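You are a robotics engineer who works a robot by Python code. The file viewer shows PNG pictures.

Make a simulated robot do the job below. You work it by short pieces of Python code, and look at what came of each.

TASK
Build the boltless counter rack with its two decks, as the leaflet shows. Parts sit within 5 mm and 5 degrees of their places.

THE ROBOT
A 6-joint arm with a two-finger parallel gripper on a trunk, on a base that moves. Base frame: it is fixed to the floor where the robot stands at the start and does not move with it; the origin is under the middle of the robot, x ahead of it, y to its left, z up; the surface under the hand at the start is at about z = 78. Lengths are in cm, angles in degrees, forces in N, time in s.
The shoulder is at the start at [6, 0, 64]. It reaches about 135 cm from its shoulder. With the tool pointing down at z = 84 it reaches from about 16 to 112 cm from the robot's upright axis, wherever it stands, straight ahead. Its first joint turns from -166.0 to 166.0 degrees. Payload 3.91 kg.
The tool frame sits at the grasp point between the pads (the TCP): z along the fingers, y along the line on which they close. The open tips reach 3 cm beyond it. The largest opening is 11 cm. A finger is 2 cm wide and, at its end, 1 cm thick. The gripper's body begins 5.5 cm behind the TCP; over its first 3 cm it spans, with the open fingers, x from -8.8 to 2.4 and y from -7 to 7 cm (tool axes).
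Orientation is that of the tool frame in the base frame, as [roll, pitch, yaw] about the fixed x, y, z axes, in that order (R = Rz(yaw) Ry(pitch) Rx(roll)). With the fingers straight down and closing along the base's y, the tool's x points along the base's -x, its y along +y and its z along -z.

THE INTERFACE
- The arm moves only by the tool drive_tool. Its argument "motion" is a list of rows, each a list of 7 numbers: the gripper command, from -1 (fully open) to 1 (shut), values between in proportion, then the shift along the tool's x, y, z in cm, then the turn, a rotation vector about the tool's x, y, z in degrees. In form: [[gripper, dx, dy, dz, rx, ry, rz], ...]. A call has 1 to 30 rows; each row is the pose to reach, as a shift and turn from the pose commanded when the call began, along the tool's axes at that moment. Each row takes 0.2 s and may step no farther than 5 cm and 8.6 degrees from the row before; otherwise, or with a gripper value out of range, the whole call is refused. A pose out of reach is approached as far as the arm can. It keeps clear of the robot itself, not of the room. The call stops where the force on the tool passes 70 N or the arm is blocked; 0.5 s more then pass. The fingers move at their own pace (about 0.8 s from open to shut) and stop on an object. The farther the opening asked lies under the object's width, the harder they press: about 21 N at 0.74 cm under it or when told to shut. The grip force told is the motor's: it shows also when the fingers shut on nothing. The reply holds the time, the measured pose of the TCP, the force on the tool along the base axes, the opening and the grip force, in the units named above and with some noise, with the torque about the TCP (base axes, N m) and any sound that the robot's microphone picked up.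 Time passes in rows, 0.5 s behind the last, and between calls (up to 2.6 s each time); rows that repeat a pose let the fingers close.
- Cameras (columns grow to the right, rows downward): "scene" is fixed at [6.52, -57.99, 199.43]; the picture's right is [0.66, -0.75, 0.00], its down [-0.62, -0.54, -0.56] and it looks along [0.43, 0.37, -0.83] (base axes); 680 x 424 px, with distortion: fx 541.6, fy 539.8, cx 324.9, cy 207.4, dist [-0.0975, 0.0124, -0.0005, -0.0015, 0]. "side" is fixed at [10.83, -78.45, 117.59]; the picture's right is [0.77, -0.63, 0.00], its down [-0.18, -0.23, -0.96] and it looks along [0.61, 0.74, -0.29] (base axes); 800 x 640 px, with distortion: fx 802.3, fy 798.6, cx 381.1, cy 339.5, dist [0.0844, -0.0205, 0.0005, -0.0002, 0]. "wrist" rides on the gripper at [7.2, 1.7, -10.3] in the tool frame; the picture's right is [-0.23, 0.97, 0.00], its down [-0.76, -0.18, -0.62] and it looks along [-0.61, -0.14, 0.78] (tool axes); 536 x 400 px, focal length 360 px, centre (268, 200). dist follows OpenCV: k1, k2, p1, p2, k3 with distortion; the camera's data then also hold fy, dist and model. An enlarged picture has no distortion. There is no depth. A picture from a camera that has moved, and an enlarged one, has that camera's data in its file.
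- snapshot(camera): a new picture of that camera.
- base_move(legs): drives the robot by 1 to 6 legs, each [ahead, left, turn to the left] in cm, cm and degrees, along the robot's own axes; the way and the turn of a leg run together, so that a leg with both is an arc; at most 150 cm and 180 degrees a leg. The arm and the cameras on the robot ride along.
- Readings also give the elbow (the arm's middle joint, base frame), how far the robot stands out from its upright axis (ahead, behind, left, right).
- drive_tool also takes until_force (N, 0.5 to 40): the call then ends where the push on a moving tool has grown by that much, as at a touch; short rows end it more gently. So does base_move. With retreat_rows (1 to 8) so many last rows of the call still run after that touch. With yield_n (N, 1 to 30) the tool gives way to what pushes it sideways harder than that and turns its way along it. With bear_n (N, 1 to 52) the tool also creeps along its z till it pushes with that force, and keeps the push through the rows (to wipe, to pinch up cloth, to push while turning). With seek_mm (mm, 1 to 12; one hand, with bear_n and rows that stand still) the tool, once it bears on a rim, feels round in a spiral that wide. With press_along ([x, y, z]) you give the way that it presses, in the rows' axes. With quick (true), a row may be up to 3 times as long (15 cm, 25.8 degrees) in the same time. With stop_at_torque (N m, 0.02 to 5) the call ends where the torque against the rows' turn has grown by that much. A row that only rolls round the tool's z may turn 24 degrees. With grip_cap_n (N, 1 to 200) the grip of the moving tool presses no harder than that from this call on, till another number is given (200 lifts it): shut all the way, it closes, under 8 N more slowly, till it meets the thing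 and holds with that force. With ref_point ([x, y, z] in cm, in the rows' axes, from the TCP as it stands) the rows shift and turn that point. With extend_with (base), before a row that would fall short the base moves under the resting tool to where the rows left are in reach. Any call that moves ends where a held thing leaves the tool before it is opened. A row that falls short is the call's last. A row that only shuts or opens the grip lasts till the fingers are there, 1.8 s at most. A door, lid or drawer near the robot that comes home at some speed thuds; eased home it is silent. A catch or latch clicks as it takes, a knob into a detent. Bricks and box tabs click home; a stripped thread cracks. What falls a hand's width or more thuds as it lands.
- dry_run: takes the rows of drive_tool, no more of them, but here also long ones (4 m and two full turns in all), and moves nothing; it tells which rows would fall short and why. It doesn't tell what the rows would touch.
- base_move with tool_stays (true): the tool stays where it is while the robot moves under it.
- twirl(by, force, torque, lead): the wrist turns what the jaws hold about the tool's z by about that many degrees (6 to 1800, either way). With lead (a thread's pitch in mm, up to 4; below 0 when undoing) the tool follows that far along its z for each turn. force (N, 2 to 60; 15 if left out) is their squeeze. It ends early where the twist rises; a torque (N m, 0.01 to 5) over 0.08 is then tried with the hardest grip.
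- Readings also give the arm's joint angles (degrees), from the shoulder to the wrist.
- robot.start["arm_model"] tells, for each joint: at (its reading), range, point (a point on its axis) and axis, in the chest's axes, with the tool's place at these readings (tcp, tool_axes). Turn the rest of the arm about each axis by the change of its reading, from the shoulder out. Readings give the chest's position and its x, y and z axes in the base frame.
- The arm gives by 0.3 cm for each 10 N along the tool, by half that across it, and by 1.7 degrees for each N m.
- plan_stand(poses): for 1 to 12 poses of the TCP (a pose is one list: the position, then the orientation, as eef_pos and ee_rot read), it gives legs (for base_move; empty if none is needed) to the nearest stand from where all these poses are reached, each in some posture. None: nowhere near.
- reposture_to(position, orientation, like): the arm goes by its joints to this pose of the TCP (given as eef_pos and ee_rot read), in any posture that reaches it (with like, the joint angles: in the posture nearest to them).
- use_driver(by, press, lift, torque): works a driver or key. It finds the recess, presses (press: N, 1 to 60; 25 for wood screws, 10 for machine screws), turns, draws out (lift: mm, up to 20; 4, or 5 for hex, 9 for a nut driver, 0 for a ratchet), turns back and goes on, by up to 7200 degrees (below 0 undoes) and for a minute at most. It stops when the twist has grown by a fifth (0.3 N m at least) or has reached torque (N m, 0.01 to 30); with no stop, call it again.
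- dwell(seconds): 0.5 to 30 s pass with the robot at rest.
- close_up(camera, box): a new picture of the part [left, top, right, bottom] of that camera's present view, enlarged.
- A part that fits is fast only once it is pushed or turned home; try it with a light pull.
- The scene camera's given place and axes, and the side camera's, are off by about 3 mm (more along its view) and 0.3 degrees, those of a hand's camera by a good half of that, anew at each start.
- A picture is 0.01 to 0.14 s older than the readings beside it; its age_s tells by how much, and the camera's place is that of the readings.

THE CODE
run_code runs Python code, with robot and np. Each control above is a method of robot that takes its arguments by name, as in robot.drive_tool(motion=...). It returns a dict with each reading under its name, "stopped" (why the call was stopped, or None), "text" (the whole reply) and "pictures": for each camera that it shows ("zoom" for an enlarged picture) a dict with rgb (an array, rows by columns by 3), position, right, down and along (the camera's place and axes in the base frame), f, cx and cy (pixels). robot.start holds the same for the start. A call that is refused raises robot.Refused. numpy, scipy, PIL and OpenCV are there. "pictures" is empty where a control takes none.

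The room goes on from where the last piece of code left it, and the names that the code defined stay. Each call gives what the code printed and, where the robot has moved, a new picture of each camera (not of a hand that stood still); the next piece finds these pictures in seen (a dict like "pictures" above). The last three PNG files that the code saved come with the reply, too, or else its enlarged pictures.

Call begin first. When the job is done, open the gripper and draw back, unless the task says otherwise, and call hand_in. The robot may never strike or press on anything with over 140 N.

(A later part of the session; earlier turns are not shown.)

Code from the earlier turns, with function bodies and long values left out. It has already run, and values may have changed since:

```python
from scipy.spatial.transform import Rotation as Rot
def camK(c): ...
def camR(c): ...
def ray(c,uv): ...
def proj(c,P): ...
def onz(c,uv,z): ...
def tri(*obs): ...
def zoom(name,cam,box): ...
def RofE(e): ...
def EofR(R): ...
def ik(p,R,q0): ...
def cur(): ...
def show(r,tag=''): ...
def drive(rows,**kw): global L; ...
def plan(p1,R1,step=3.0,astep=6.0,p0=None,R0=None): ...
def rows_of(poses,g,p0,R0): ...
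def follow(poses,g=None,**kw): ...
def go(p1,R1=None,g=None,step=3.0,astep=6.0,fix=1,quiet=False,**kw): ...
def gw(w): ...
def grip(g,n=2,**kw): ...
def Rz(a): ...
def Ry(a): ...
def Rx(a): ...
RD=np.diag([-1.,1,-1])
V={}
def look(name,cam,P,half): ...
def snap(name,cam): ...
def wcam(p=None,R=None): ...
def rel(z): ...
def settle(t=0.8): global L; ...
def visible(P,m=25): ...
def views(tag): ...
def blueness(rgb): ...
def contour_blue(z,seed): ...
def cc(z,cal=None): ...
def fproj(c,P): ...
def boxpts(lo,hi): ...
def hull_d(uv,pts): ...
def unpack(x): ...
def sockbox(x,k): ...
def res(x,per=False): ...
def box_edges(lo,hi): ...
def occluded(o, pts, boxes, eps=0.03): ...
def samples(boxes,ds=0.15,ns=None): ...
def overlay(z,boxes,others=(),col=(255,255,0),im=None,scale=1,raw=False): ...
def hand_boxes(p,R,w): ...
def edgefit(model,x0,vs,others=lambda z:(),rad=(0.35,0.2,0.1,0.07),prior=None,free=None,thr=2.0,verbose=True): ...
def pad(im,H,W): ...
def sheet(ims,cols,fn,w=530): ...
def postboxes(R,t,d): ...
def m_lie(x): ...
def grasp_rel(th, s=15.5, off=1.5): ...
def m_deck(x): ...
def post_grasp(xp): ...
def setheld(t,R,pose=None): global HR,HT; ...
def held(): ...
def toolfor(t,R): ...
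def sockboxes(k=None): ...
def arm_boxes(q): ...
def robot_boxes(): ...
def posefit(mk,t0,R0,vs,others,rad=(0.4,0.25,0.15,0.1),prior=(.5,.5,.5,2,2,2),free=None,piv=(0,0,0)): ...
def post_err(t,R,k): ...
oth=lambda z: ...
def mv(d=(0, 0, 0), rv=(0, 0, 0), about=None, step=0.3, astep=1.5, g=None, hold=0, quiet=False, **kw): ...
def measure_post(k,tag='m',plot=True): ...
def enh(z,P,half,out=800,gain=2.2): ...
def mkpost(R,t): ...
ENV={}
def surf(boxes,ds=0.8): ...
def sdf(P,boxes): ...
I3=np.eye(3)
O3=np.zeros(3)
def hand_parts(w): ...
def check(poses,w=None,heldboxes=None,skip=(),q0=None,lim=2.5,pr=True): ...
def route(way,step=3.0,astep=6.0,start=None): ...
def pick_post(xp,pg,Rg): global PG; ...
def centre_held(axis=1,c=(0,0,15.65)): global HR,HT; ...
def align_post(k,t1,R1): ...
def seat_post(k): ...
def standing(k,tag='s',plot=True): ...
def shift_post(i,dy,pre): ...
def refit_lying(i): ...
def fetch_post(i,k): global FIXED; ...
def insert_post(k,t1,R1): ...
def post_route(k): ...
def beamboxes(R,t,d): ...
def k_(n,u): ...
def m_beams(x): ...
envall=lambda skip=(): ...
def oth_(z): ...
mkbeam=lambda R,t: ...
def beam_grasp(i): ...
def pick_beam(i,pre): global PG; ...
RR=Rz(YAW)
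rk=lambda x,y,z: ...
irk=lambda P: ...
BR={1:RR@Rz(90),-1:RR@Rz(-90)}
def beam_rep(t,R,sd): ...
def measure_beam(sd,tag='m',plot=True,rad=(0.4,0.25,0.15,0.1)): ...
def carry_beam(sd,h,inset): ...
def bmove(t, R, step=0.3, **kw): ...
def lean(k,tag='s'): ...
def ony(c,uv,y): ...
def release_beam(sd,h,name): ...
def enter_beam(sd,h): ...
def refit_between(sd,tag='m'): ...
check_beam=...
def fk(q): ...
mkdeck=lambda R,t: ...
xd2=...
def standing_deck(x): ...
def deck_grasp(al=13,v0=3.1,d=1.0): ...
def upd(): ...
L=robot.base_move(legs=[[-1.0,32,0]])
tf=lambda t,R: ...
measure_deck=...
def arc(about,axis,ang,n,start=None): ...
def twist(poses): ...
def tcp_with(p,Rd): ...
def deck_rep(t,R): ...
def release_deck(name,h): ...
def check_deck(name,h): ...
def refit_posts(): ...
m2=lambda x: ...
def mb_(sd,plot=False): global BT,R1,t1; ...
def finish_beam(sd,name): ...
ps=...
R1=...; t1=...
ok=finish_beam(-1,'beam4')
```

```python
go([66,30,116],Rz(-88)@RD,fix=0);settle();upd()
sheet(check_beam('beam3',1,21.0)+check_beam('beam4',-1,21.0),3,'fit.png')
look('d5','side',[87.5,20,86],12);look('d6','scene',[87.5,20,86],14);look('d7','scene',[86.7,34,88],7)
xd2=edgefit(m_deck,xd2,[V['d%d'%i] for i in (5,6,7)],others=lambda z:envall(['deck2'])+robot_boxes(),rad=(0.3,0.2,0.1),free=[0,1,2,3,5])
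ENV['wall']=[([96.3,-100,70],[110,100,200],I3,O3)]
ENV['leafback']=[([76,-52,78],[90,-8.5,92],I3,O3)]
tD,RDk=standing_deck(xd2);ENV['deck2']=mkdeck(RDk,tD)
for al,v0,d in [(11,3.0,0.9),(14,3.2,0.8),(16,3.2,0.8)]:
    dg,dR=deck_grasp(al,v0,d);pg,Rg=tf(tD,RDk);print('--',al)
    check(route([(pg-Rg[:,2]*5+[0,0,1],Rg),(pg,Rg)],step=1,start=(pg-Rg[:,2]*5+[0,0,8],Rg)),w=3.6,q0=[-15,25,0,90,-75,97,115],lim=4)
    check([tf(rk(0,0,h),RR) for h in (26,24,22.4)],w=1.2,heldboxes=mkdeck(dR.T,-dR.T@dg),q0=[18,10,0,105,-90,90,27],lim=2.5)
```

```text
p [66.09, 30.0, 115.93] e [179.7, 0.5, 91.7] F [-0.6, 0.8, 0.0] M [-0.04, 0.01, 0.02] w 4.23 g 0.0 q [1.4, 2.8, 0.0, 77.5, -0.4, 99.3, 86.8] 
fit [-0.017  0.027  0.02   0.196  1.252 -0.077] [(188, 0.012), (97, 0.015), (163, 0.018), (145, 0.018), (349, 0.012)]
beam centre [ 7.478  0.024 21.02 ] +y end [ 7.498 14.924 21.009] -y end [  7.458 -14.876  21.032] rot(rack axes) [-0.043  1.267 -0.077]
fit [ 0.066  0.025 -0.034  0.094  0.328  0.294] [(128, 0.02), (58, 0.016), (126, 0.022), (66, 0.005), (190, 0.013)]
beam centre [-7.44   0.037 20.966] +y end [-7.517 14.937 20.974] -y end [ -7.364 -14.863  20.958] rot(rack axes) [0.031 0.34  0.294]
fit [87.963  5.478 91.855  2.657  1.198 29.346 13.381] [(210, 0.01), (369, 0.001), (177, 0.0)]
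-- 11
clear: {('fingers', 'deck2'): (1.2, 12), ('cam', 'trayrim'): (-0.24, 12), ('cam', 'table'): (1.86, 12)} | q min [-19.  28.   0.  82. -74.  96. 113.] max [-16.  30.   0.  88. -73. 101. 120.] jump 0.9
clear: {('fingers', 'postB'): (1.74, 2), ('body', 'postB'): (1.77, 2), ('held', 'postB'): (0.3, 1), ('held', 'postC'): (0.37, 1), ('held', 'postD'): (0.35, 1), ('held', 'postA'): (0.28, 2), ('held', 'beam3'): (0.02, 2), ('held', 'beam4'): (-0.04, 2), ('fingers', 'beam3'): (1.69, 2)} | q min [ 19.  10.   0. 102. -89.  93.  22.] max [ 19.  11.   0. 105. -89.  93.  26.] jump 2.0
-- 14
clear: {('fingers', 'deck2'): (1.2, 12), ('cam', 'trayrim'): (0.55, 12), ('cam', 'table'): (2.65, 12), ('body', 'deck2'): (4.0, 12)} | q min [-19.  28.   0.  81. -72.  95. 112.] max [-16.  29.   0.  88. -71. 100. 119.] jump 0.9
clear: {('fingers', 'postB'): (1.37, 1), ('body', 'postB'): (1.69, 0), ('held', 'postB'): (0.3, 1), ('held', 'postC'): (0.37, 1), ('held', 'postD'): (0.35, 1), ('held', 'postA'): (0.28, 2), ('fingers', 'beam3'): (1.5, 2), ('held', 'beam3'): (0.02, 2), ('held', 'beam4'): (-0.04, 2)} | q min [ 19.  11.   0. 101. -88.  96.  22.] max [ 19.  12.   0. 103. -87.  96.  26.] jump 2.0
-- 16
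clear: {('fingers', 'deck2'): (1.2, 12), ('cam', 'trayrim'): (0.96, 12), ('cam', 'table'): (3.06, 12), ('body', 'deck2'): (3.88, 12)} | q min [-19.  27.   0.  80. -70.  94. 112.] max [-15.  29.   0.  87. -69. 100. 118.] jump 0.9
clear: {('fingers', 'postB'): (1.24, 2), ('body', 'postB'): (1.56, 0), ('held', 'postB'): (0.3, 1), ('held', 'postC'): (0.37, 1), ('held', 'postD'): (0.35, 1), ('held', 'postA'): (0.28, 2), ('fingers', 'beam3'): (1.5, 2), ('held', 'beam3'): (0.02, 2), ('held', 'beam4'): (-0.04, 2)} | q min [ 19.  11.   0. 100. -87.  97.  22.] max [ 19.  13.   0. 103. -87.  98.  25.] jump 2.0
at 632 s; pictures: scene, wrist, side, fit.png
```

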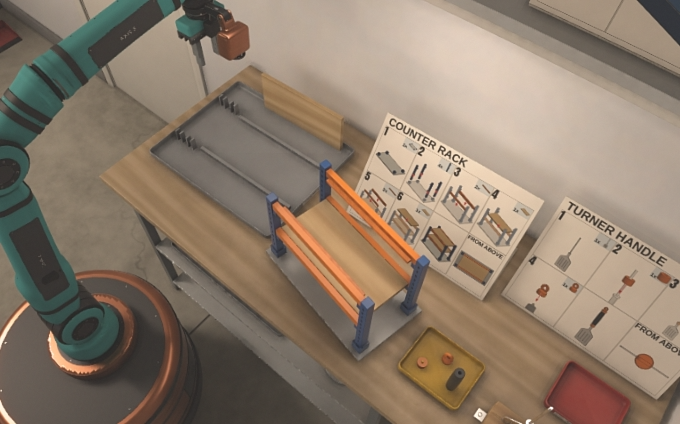

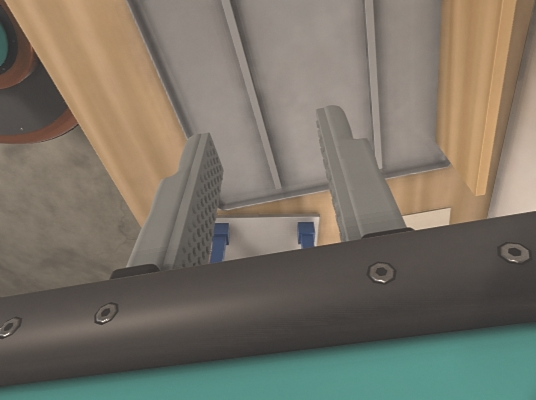

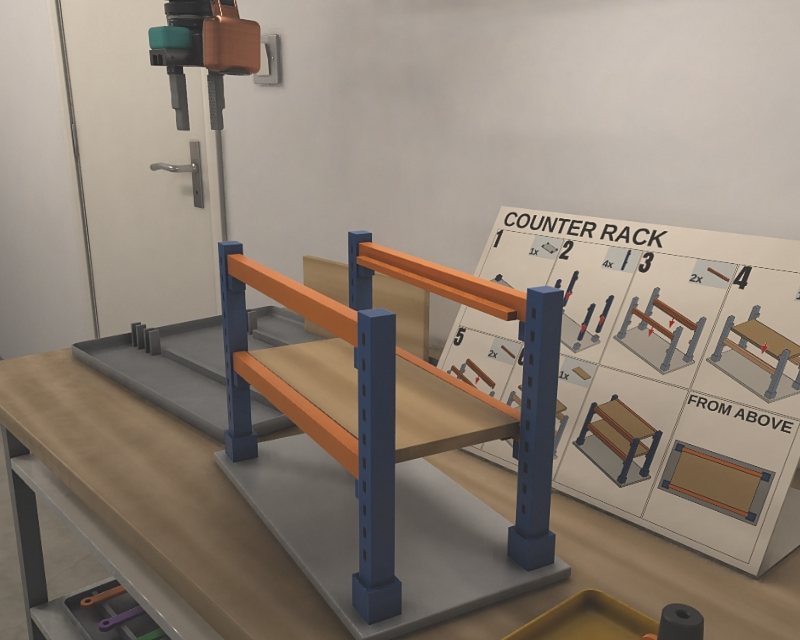

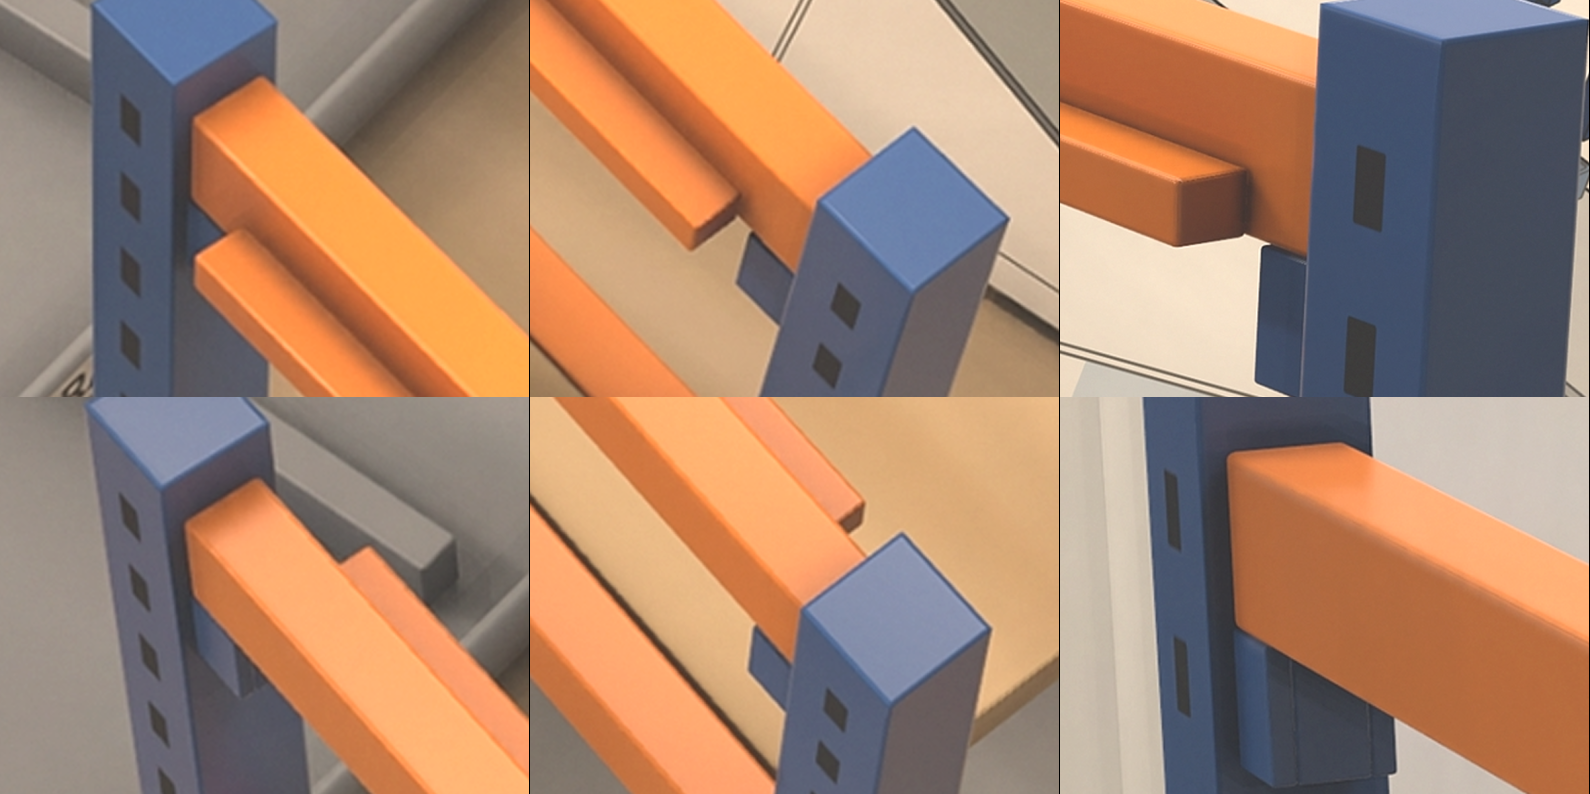

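```python
dg,dR=deck_grasp(16,3.2,0.8);pg,Rg=tf(tD,RDk);back=-Rg[:,2]
ps=route([([78,38,108],Rz(-88)@Ry(-35)@RD),(pg+back*6+[0,0,8],Rg),(pg+back*6+[0,0,0.5],Rg)])
b,Q=check(ps,w=4.0,lim=5)
if min(v[0] for v in b.values())>1.5 and np.abs(Q[:,5]).max()<114:
    follow(ps[:-3],g=gw(4.0));go(*ps[-1],step=1.5,fix=1);V['h1']=settle();show(L)
    hb=hand_boxes(*cur(),L['gripper_width']);p,R=cur()
    look('f1','side',p,7);look('f2','scene',p+back*6,14)
    sheet([overlay(V[n],hb[:4]+ENV['deck2'],hb[4:]) for n in ('f1','f2','h1')],3,'fit.png')
```

```text
clear: {('body', 'wall'): (4.35, 12), ('arm', 'wall'): (4.55, 15), ('fingers', 'deck2'): (2.27, 15), ('cam', 'trayrim'): (4.11, 15)} | q min [-19.   5.   0.  74. -70.  96.  89.] max [ -2.  29.   0.  84.  -6. 101. 117.] jump 5.8
 p [86.38, 39.79, 90.57] e [-179.3, 73.9, 93.3] F [0.6, 0.1, 0.5] M [0.02, 0.01, -0.03] w 4.08 g 0.0 q [-19.1, 28.7, 0.0, 84.3, -68.5, 98.1, 117.0] 
 p [86.39, 39.79, 90.59] e [-179.5, 73.9, 93.1] F [-0.02, -0.07, -0.26] M [-0.02, 0.0, 0.02] w 4.08 g 0.1 q [-19.1, 28.7, 0.0, 84.2, -68.5, 98.1, 117.0]
at 639 s; pictures: scene, wrist, side, fit.png
```

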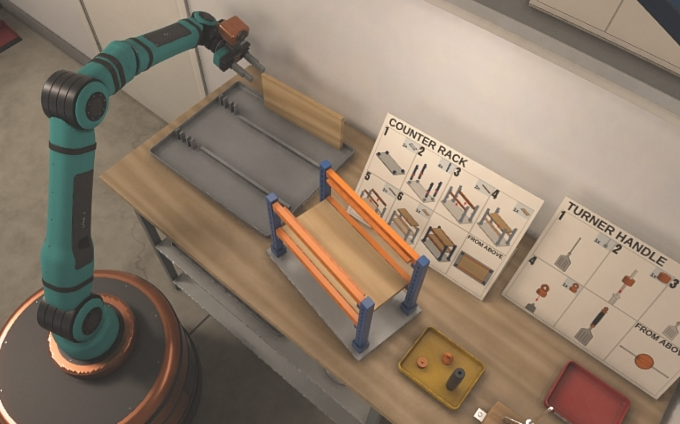

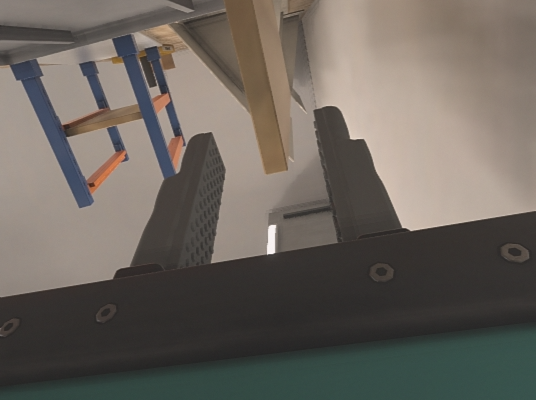

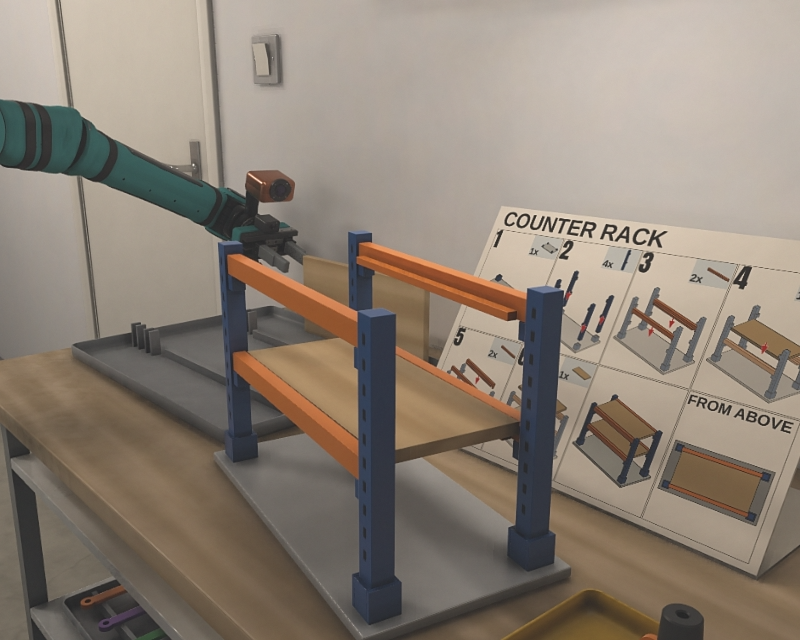

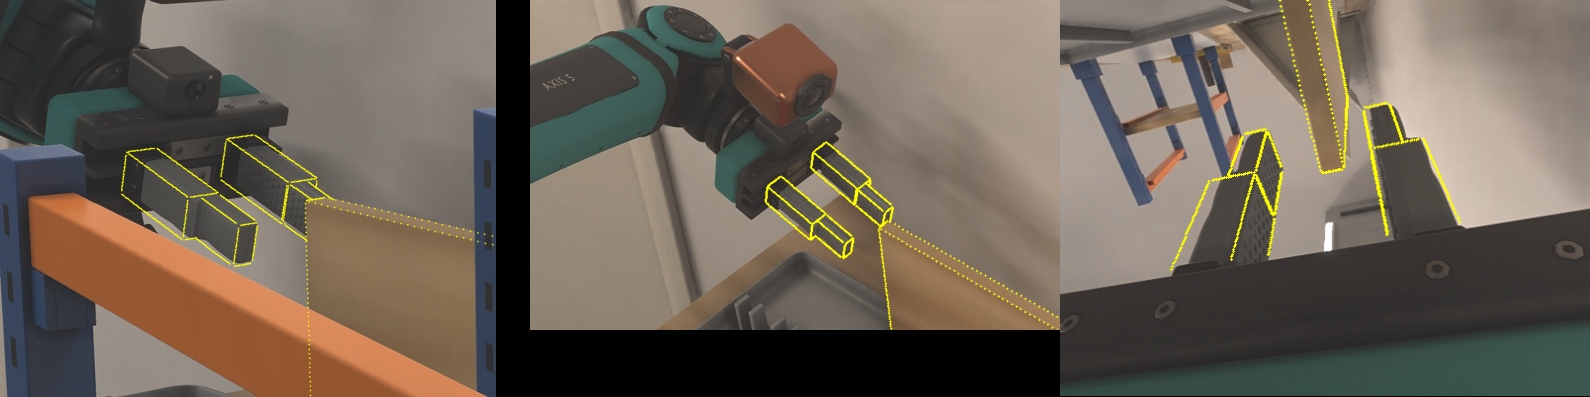

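```python
r=go(pg,Rg,step=0.6,fix=1,until_force=4)
if not r['stopped']:
    grip(gw(1.9),3);grip(1.0,4);V['h3']=settle();show(L);PG=cur()
    setheld(tD,RDk,PG);centre_held(2,dg);ENV.pop('deck2')
    t,R=held();corner=t+R@[-6.7,-14.66,0];nrm=R[:,2]*np.sign(R[0,2])
    ps=arc(corner,nrm,52,28);ps=[(p+Rz(2.6)@[0,3.0*(k+1)/28,0.12],R_) for k,(p,R_) in enumerate(ps)]
    b,Q=check(ps,heldboxes=mkdeck(HR,HT),lim=5)
    if all(v[0]>1.5 for k,v in b.items() if k[1] not in('table','trayrim')):
        follow(ps);settle();show(L)
        mv([0,0,2.0],step=0.2,hold=2)
        t1,R1=measure_deck();setheld(t1,R1);print(t1+R1@[-6.7,-14.66,0],'grasp in deck',-HR.T@HT,'alpha',np.degrees(np.arctan2(-HR[2,0],-HR[2,1])));show(L)
```

```text
p [86.65, 34.03, 88.32] e [179.8, 74.2, 92.4] F [-0.4, 0.0, 0.2] M [0.01, 0.02, -0.01] w 4.08 g 0.0 q [-15.3, 28.1, 0.0, 87.8, -70.3, 94.0, 118.7] 
grip p [86.59, 34.18, 88.21] e [179.8, 74.3, 92.4] F [-0.18, -0.01, -0.08] M [-0.04, 0.0, 0.01] w 1.95 g 0.0 q [-15.3, 28.1, 0.0, 87.8, -70.4, 94.0, 118.8] 
grip p [86.67, 34.04, 88.18] e [178.6, 74.2, 91.1] F [0.17, 0.48, 0.05] M [-0.1, 0.03, 0.02] w 1.2 g 20.7 q [-15.3, 28.1, 0.0, 87.9, -70.3, 93.9, 119.1] 
 p [86.67, 34.03, 88.18] e [178.6, 74.2, 91.2] F [0.18, 0.54, 0.06] M [-0.06, -0.01, 0.03] w 1.2 g 20.8 q [-15.3, 28.1, 0.0, 87.9, -70.3, 93.9, 119.1] 
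clear: {('cam', 'table'): (4.26, 0), ('held', 'table'): (0.32, 0), ('body', 'wall'): (3.3, 27), ('arm', 'wall'): (3.24, 27), ('cam', 'trayrim'): (2.17, 0), ('held', 'trayrim'): (-0.42, 0)} | q min [-15.  22.   0.  61. -69.  88.  82.] max [  4.  28.   0.  87. -22.  93. 118.] jump 1.9
 p [87.28, 18.54, 107.21] e [179.7, 22.2, 92.4] F [0.31, -0.12, -2.94] M [0.19, -0.01, 0.01] w 1.2 g 21.0 q [3.9, 23.0, 0.0, 61.5, -22.0, 92.1, 82.1] 
 p [87.29, 18.29, 109.23] e [179.7, 22.2, 92.4] F [0.15, 0.42, -3.23] M [0.21, 0.0, -0.04] w 1.2 g 21.2 q [3.9, 23.5, 0.0, 58.6, -22.1, 94.3, 81.2] 
fit [ 0.122  0.112 -0.106 -0.055 -0.193 -0.065] [(176, 0.003), (320, 0.001), (140, 0.014), (148, 0.002), (124, 0.004), (162, 0.02), (97, 0.022)]
in-hand change: rot (deck axes) [ 0.11  -0.168  0.064]
[88.061  8.456 80.645] grasp in deck [ 3.175 13.927  0.127] alpha 15.8588480885955
 p [87.28, 18.28, 109.24] e [179.7, 22.2, 92.4] F [0.15, 0.04, -2.86] M [0.19, 0.02, -0.01] w 1.2 g 20.7 q [3.9, 23.5, 0.0, 58.6, -22.1, 94.3, 81.2]
at 657 s; pictures: scene, wrist, side, fit.png
```

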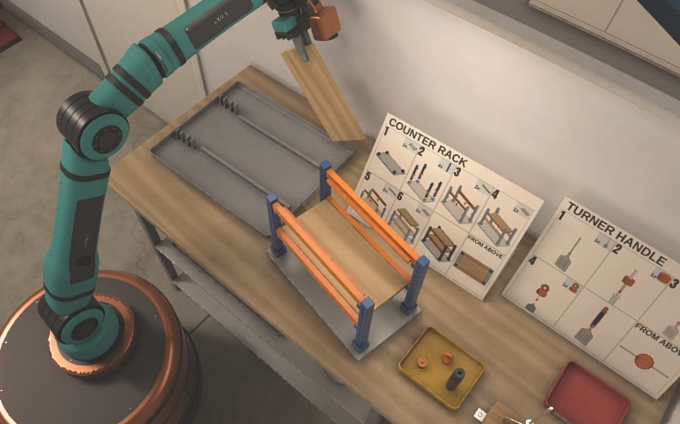

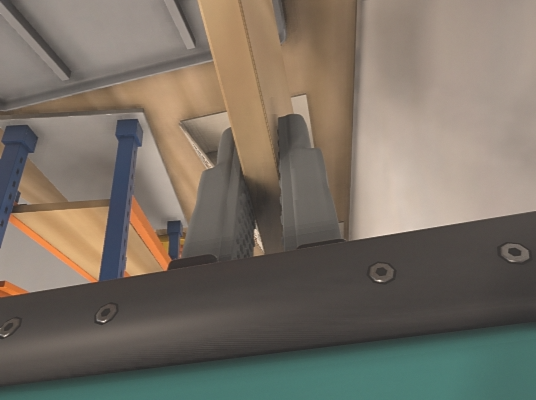

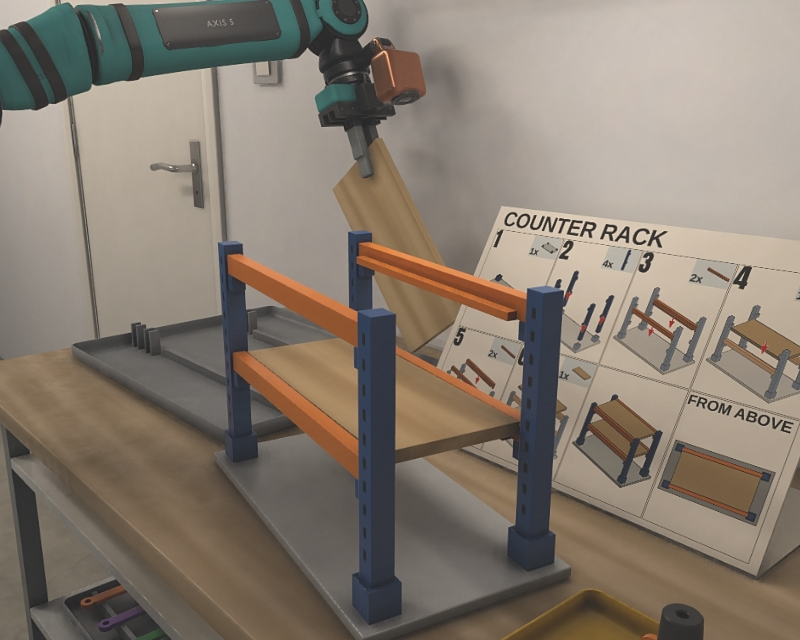

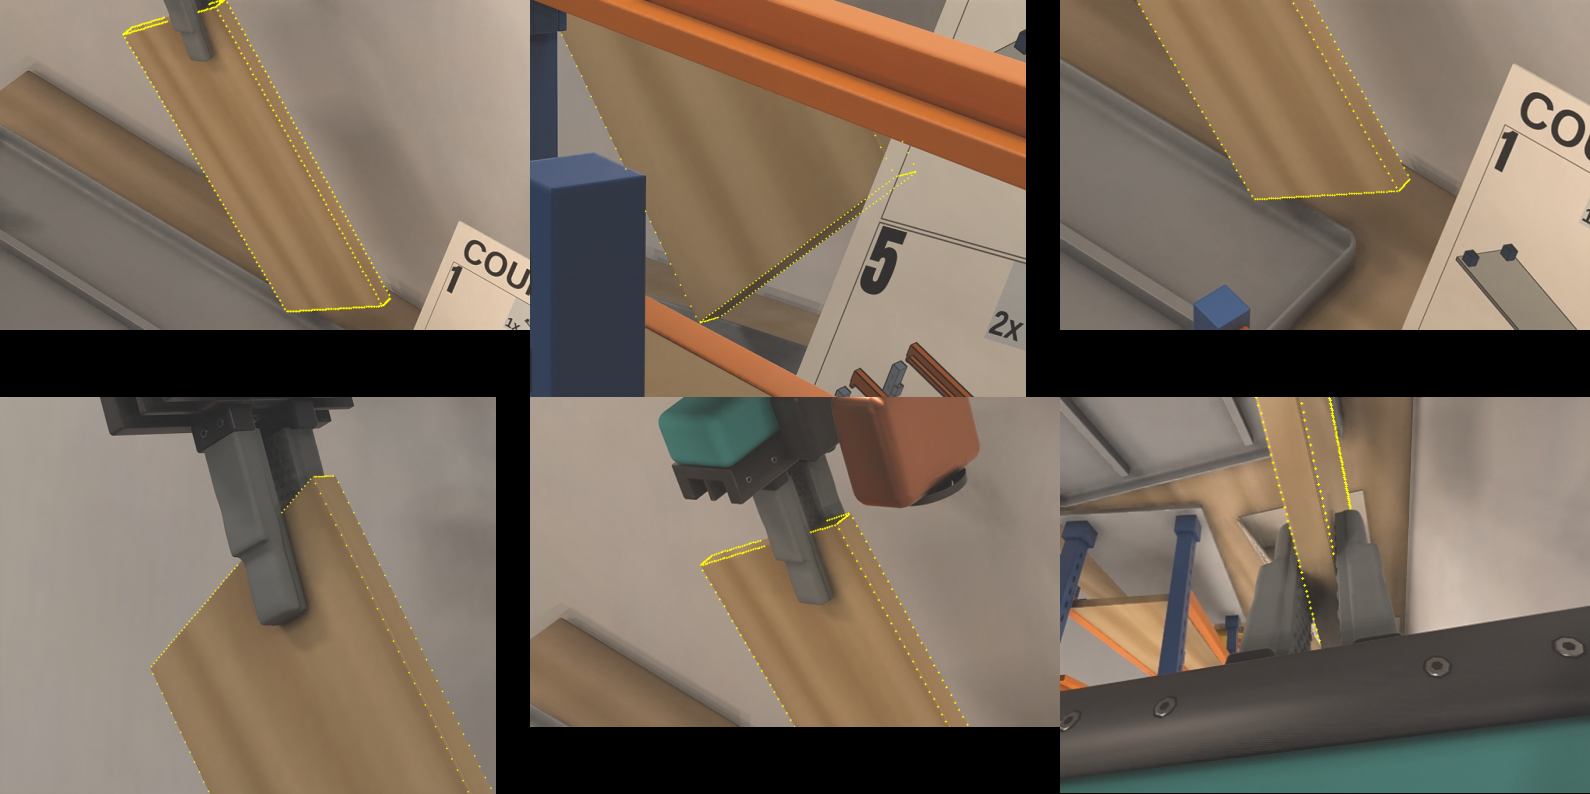

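```python
t,R=held();beta=np.degrees(np.arcsin(R[2,1]))
way=[tcp_with([84,22,114],R),tcp_with([66,29,117],R),tcp_with([64,29,117],Rz(8)@Rx(beta)@Ry(-45)),tcp_with([63,29,117],Rz(10)@Rx(beta)),tcp_with([62,28,117],Rz(12)),tcp_with([61,10,115],Rz(2)),toolfor(rk(0,0,33),RR),toolfor(rk(0.2,0,27.0),RR@Ry(-7))]
ps=route(way,step=1.5,astep=3);b,Q=check(ps,heldboxes=mkdeck(HR,HT),lim=4);print(len(ps),twist(ps))
if all(v[0]>1.1 for k,v in b.items() if k[1]!='trayrim') and twist(ps)<0.24 and np.abs(Q[:,5]).max()<114:
    follow(ps[:-5]);go(*ps[-6],fix=0);go(*ps[-1],step=0.8,astep=1.5,fix=0);settle();show(L)
    deck_rep(*held());t1,R1=measure_deck(rad=(0.9,0.5,0.3,0.15,0.1));deck_rep(t1,R1);setheld(t1,R1);BT=[t1,R1]
```

```text
clear: {('held', 'table'): (3.34, 0), ('body', 'wall'): (3.9, 0), ('arm', 'wall'): (3.81, 0), ('held', 'trayrim'): (1.25, 0), ('body', 'postB'): (1.6, 99), ('fingers', 'postB'): (1.69, 99), ('held', 'postD'): (1.6, 99), ('held', 'postA'): (1.59, 99), ('body', 'beam3'): (3.63, 99), ('held', 'postB'): (3.14, 99), ('held', 'postC'): (3.14, 99), ('fingers', 'beam3'): (2.96, 99), ('held', 'beam4'): (2.65, 99)} | q min [-16.   1.   0.  57. -88.  95.  -4.] max [ 19.  23.   0. 102. -22. 110.  89.] jump 3.0
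100 0.177
 p [61.19, -7.21, 112.7] e [-90.0, -0.3, 154.5] F [-0.4, 0.8, -3.3] M [0.41, -0.14, -0.03] w 1.2 g 21.2 q [17.4, 8.7, 0.0, 95.5, -88.1, 97.9, 14.2] 
 p [61.14, -8.65, 106.67] e [-91.4, 6.8, 153.4] F [0.2, 0.6, -3.4] M [0.41, -0.16, 0.0] w 1.2 g 21.5 q [18.7, 10.5, 0.0, 99.0, -86.0, 96.8, 26.9] 
 p [61.18, -8.69, 106.72] e [-91.4, 6.8, 153.4] F [-0.11, 0.05, -3.01] M [0.4, -0.17, 0.03] w 1.2 g 21.2 q [18.7, 10.5, 0.0, 98.9, -86.0, 96.8, 26.9] 
deck centre [ 0.17   0.065 27.02 ] ends [ 0.134 14.724 26.915] [  0.206 -14.595  27.124] roll,pitch,yaw [-7.091 -0.407  0.141]
fit [ 0.084 -0.127  0.22   0.123  0.083 -0.036] [(369, 0.01), (345, 0.001), (238, 0.013), (198, 0.013), (193, 0.01), (117, 0.012), (90, 0.009)]
in-hand change: rot (deck axes) [ 0.101  0.105 -0.048]
deck centre [ 0.267 -0.042 27.22 ] ends [ 0.24  14.618 27.142] [  0.294 -14.702  27.297] roll,pitch,yaw [-6.986 -0.301  0.106]
at 684 s; pictures: scene, wrist, side, fit.png
```

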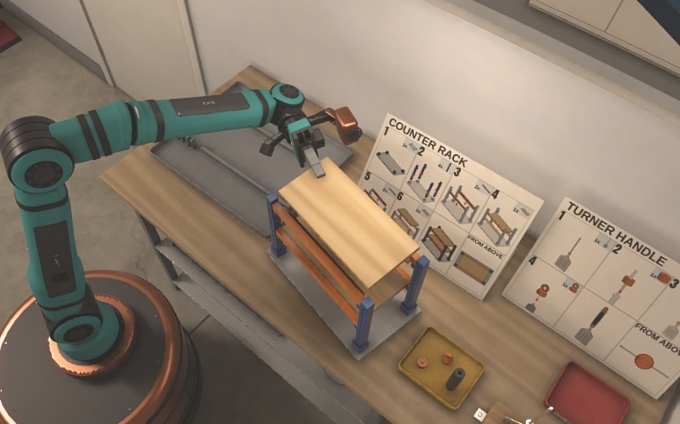

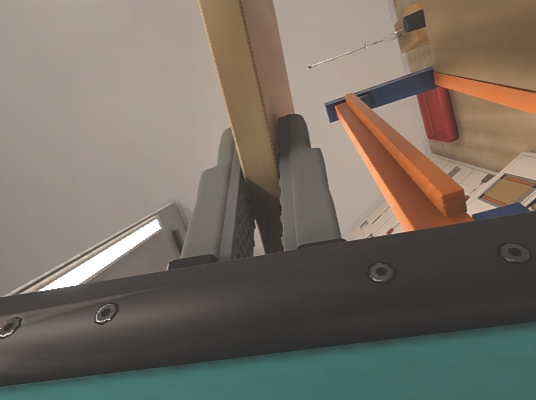

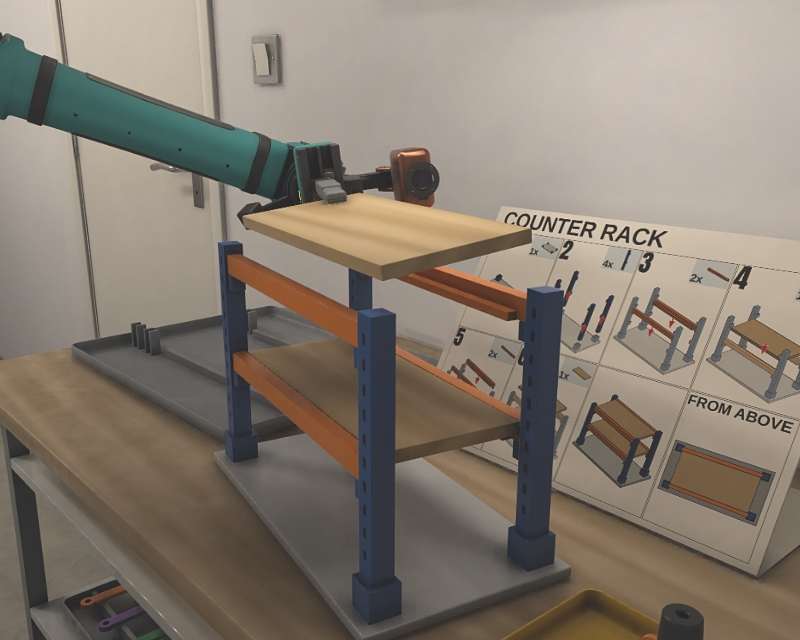

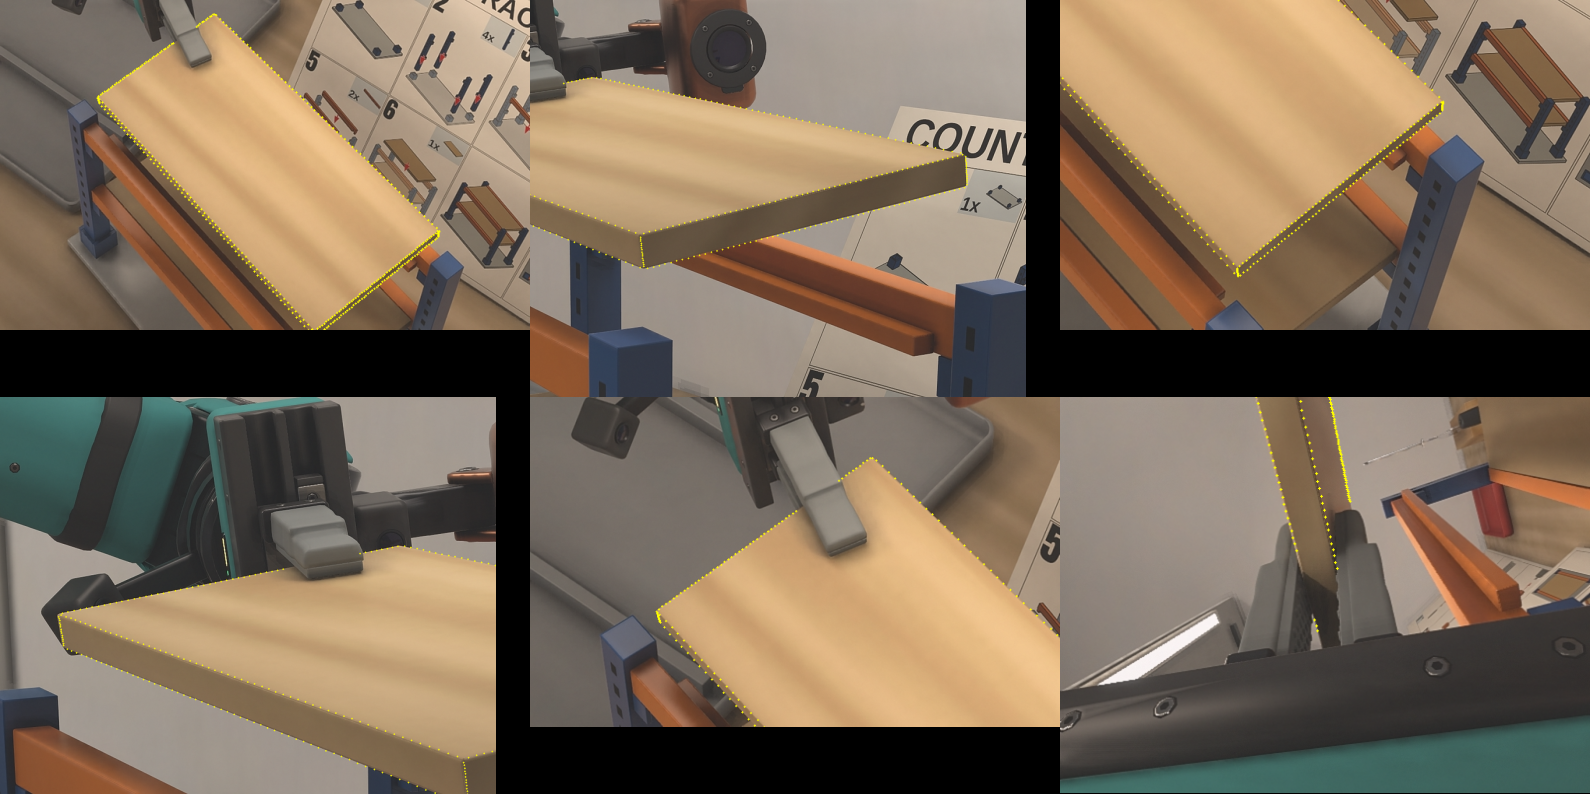

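```python
def md_(plot=False):
    global t1,R1,BT
    t1,R1=measure_deck(plot=plot,rad=(0.25,0.15,0.1,0.07));deck_rep(t1,R1);setheld(t1,R1);BT=[t1,R1]
bmove(rk(0.27,0,25.8),RR@Ry(-7),step=0.2,astep=0.3,until_force=3,hold=1);md_()
r=bmove(rk(0.27,0,23.8),RR@Ry(-6.5),step=0.12,astep=0.3,until_force=2.5,hold=1);md_(True);show(L)
```

```text
p [61.26, -8.74, 105.4] e [-91.6, 6.5, 152.8] F [0.6, 0.7, -3.5] M [0.39, -0.16, 0.02] w 1.2 g 20.8 q [18.7, 11.0, 0.0, 99.6, -85.4, 97.1, 27.8] 
fit [-0.082  0.051  0.013  0.083 -0.016  0.093] [(371, 0.018), (341, 0.001), (234, 0.015), (199, 0.002), (184, 0.011), (116, 0.002), (82, 0.017)]
in-hand change: rot (deck axes) [0.095 0.    0.083]
deck centre [ 0.147 -0.024 25.838] ends [ 0.244 14.636 25.852] [  0.051 -14.684  25.823] roll,pitch,yaw [-6.752  0.056 -0.377]
 p [61.32, -8.75, 103.37] e [-91.7, 6.7, 153.3] F [0.7, 0.1, -3.6] M [0.37, -0.17, 0.05] w 1.2 g 20.8 q [18.6, 11.5, 0.0, 101.2, -85.3, 96.5, 30.1] 
fit [ 0.05   0.09  -0.059 -0.01  -0.047 -0.017] [(288, 0.016), (340, 0.003), (201, 0.011), (198, 0.002), (121, 0.01), (116, 0.016), (89, 0.018)]
in-hand change: rot (deck axes) [-0.003 -0.048 -0.017]
deck centre [ 0.361  0.058 23.724] ends [ 0.331 14.718 23.749] [  0.391 -14.601  23.7  ] roll,pitch,yaw [-7.02   0.096  0.118]
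 p [61.32, -8.75, 103.37] e [-91.7, 6.7, 153.3] F [-0.36, -0.08, -2.79] M [0.39, -0.15, -0.01] w 1.2 g 20.7 q [18.6, 11.5, 0.0, 101.2, -85.3, 96.5, 30.1]
at 692 s; pictures: scene, wrist, side, fit.png
```

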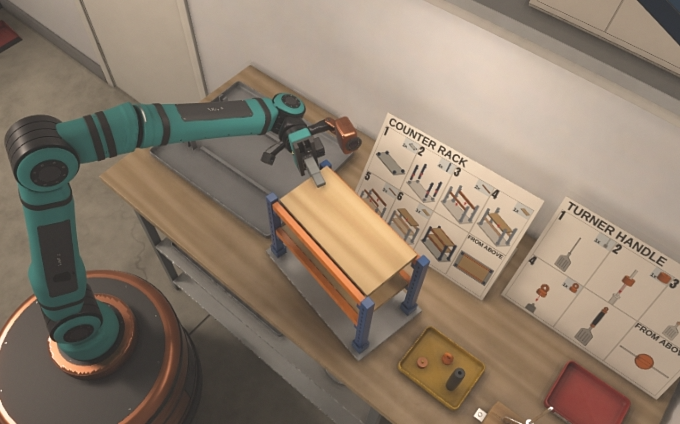

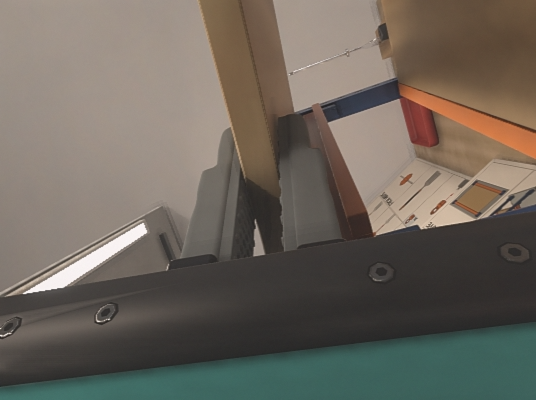

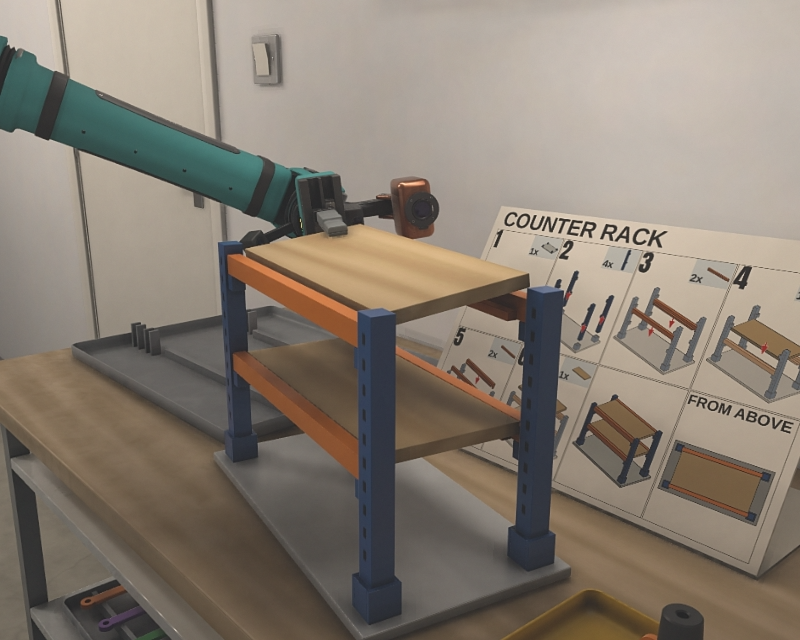

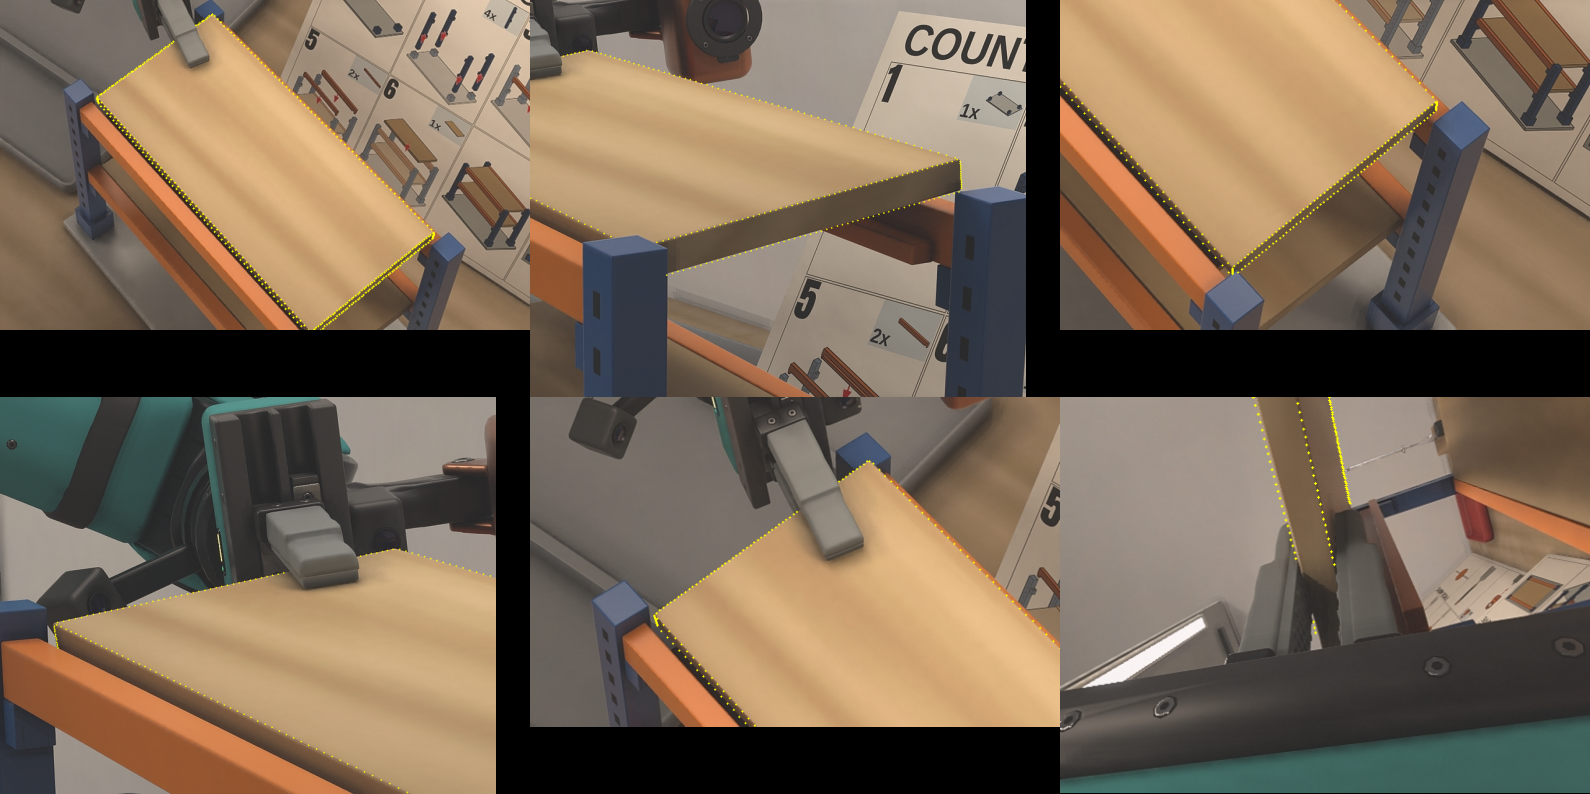

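```python
r=bmove(rk(-0.03,0,23.5),RR@Ry(-5),step=0.08,astep=0.4,until_force=3,hold=1);md_();show(L)
r=bmove(rk(-0.03,0,22.8),RR,step=0.07,astep=0.4,until_force=2.5,hold=1);md_(True);show(L)
```

```text
p [60.89, -8.72, 102.9] e [-91.1, 4.7, 153.4] F [0.2, 0.2, -3.0] M [0.4, -0.18, -0.01] w 1.2 g 21.1 q [18.8, 11.3, 0.0, 102.1, -85.9, 96.6, 28.7] 
fit [ 0.004 -0.084  0.118 -0.147  0.047 -0.009] [(284, 0.016), (289, 0.002), (197, 0.006), (169, 0.017), (122, 0.013), (99, 0.006), (74, 0.037)]
in-hand change: rot (deck axes) [-0.153  0.019  0.004]
deck centre [-0.073 -0.071 23.499] ends [-0.11  14.589 23.478] [ -0.035 -14.731  23.52 ] roll,pitch,yaw [-4.914 -0.081  0.146]
 p [60.87, -8.71, 102.87] e [-91.1, 4.7, 153.4] F [0.0, 0.21, -3.0] M [0.42, -0.19, 0.02] w 1.2 g 20.7 q [18.7, 11.3, 0.0, 102.1, -85.9, 96.6, 28.7] 
 p [60.85, -8.71, 102.02] e [-89.9, 0.0, 153.2] F [1.0, 0.1, -3.6] M [0.42, -0.2, 0.0] w 1.2 g 20.8 q [18.6, 11.9, 0.0, 102.9, -86.6, 97.3, 25.2] 
fit [ 0.079  0.113 -0.035  0.116  0.016  0.039] [(261, 0.014), (286, 0.002), (190, 0.006), (163, 0.002), (122, 0.007), (101, 0.006), (91, 0.019)]
in-hand change: rot (deck axes) [0.111 0.038 0.039]
deck centre [-0.085  0.062 22.807] ends [-0.069 14.722 22.849] [ -0.101 -14.598  22.765] roll,pitch,yaw [-0.028  0.164 -0.062]
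 p [60.85, -8.71, 102.01] e [-89.9, 0.0, 153.2] F [-0.04, 0.03, -3.07] M [0.4, -0.12, 0.0] w 1.2 g 21.0 q [18.6, 11.9, 0.0, 102.9, -86.6, 97.3, 25.2]
at 699 s; pictures: scene, wrist, side, fit.png
```

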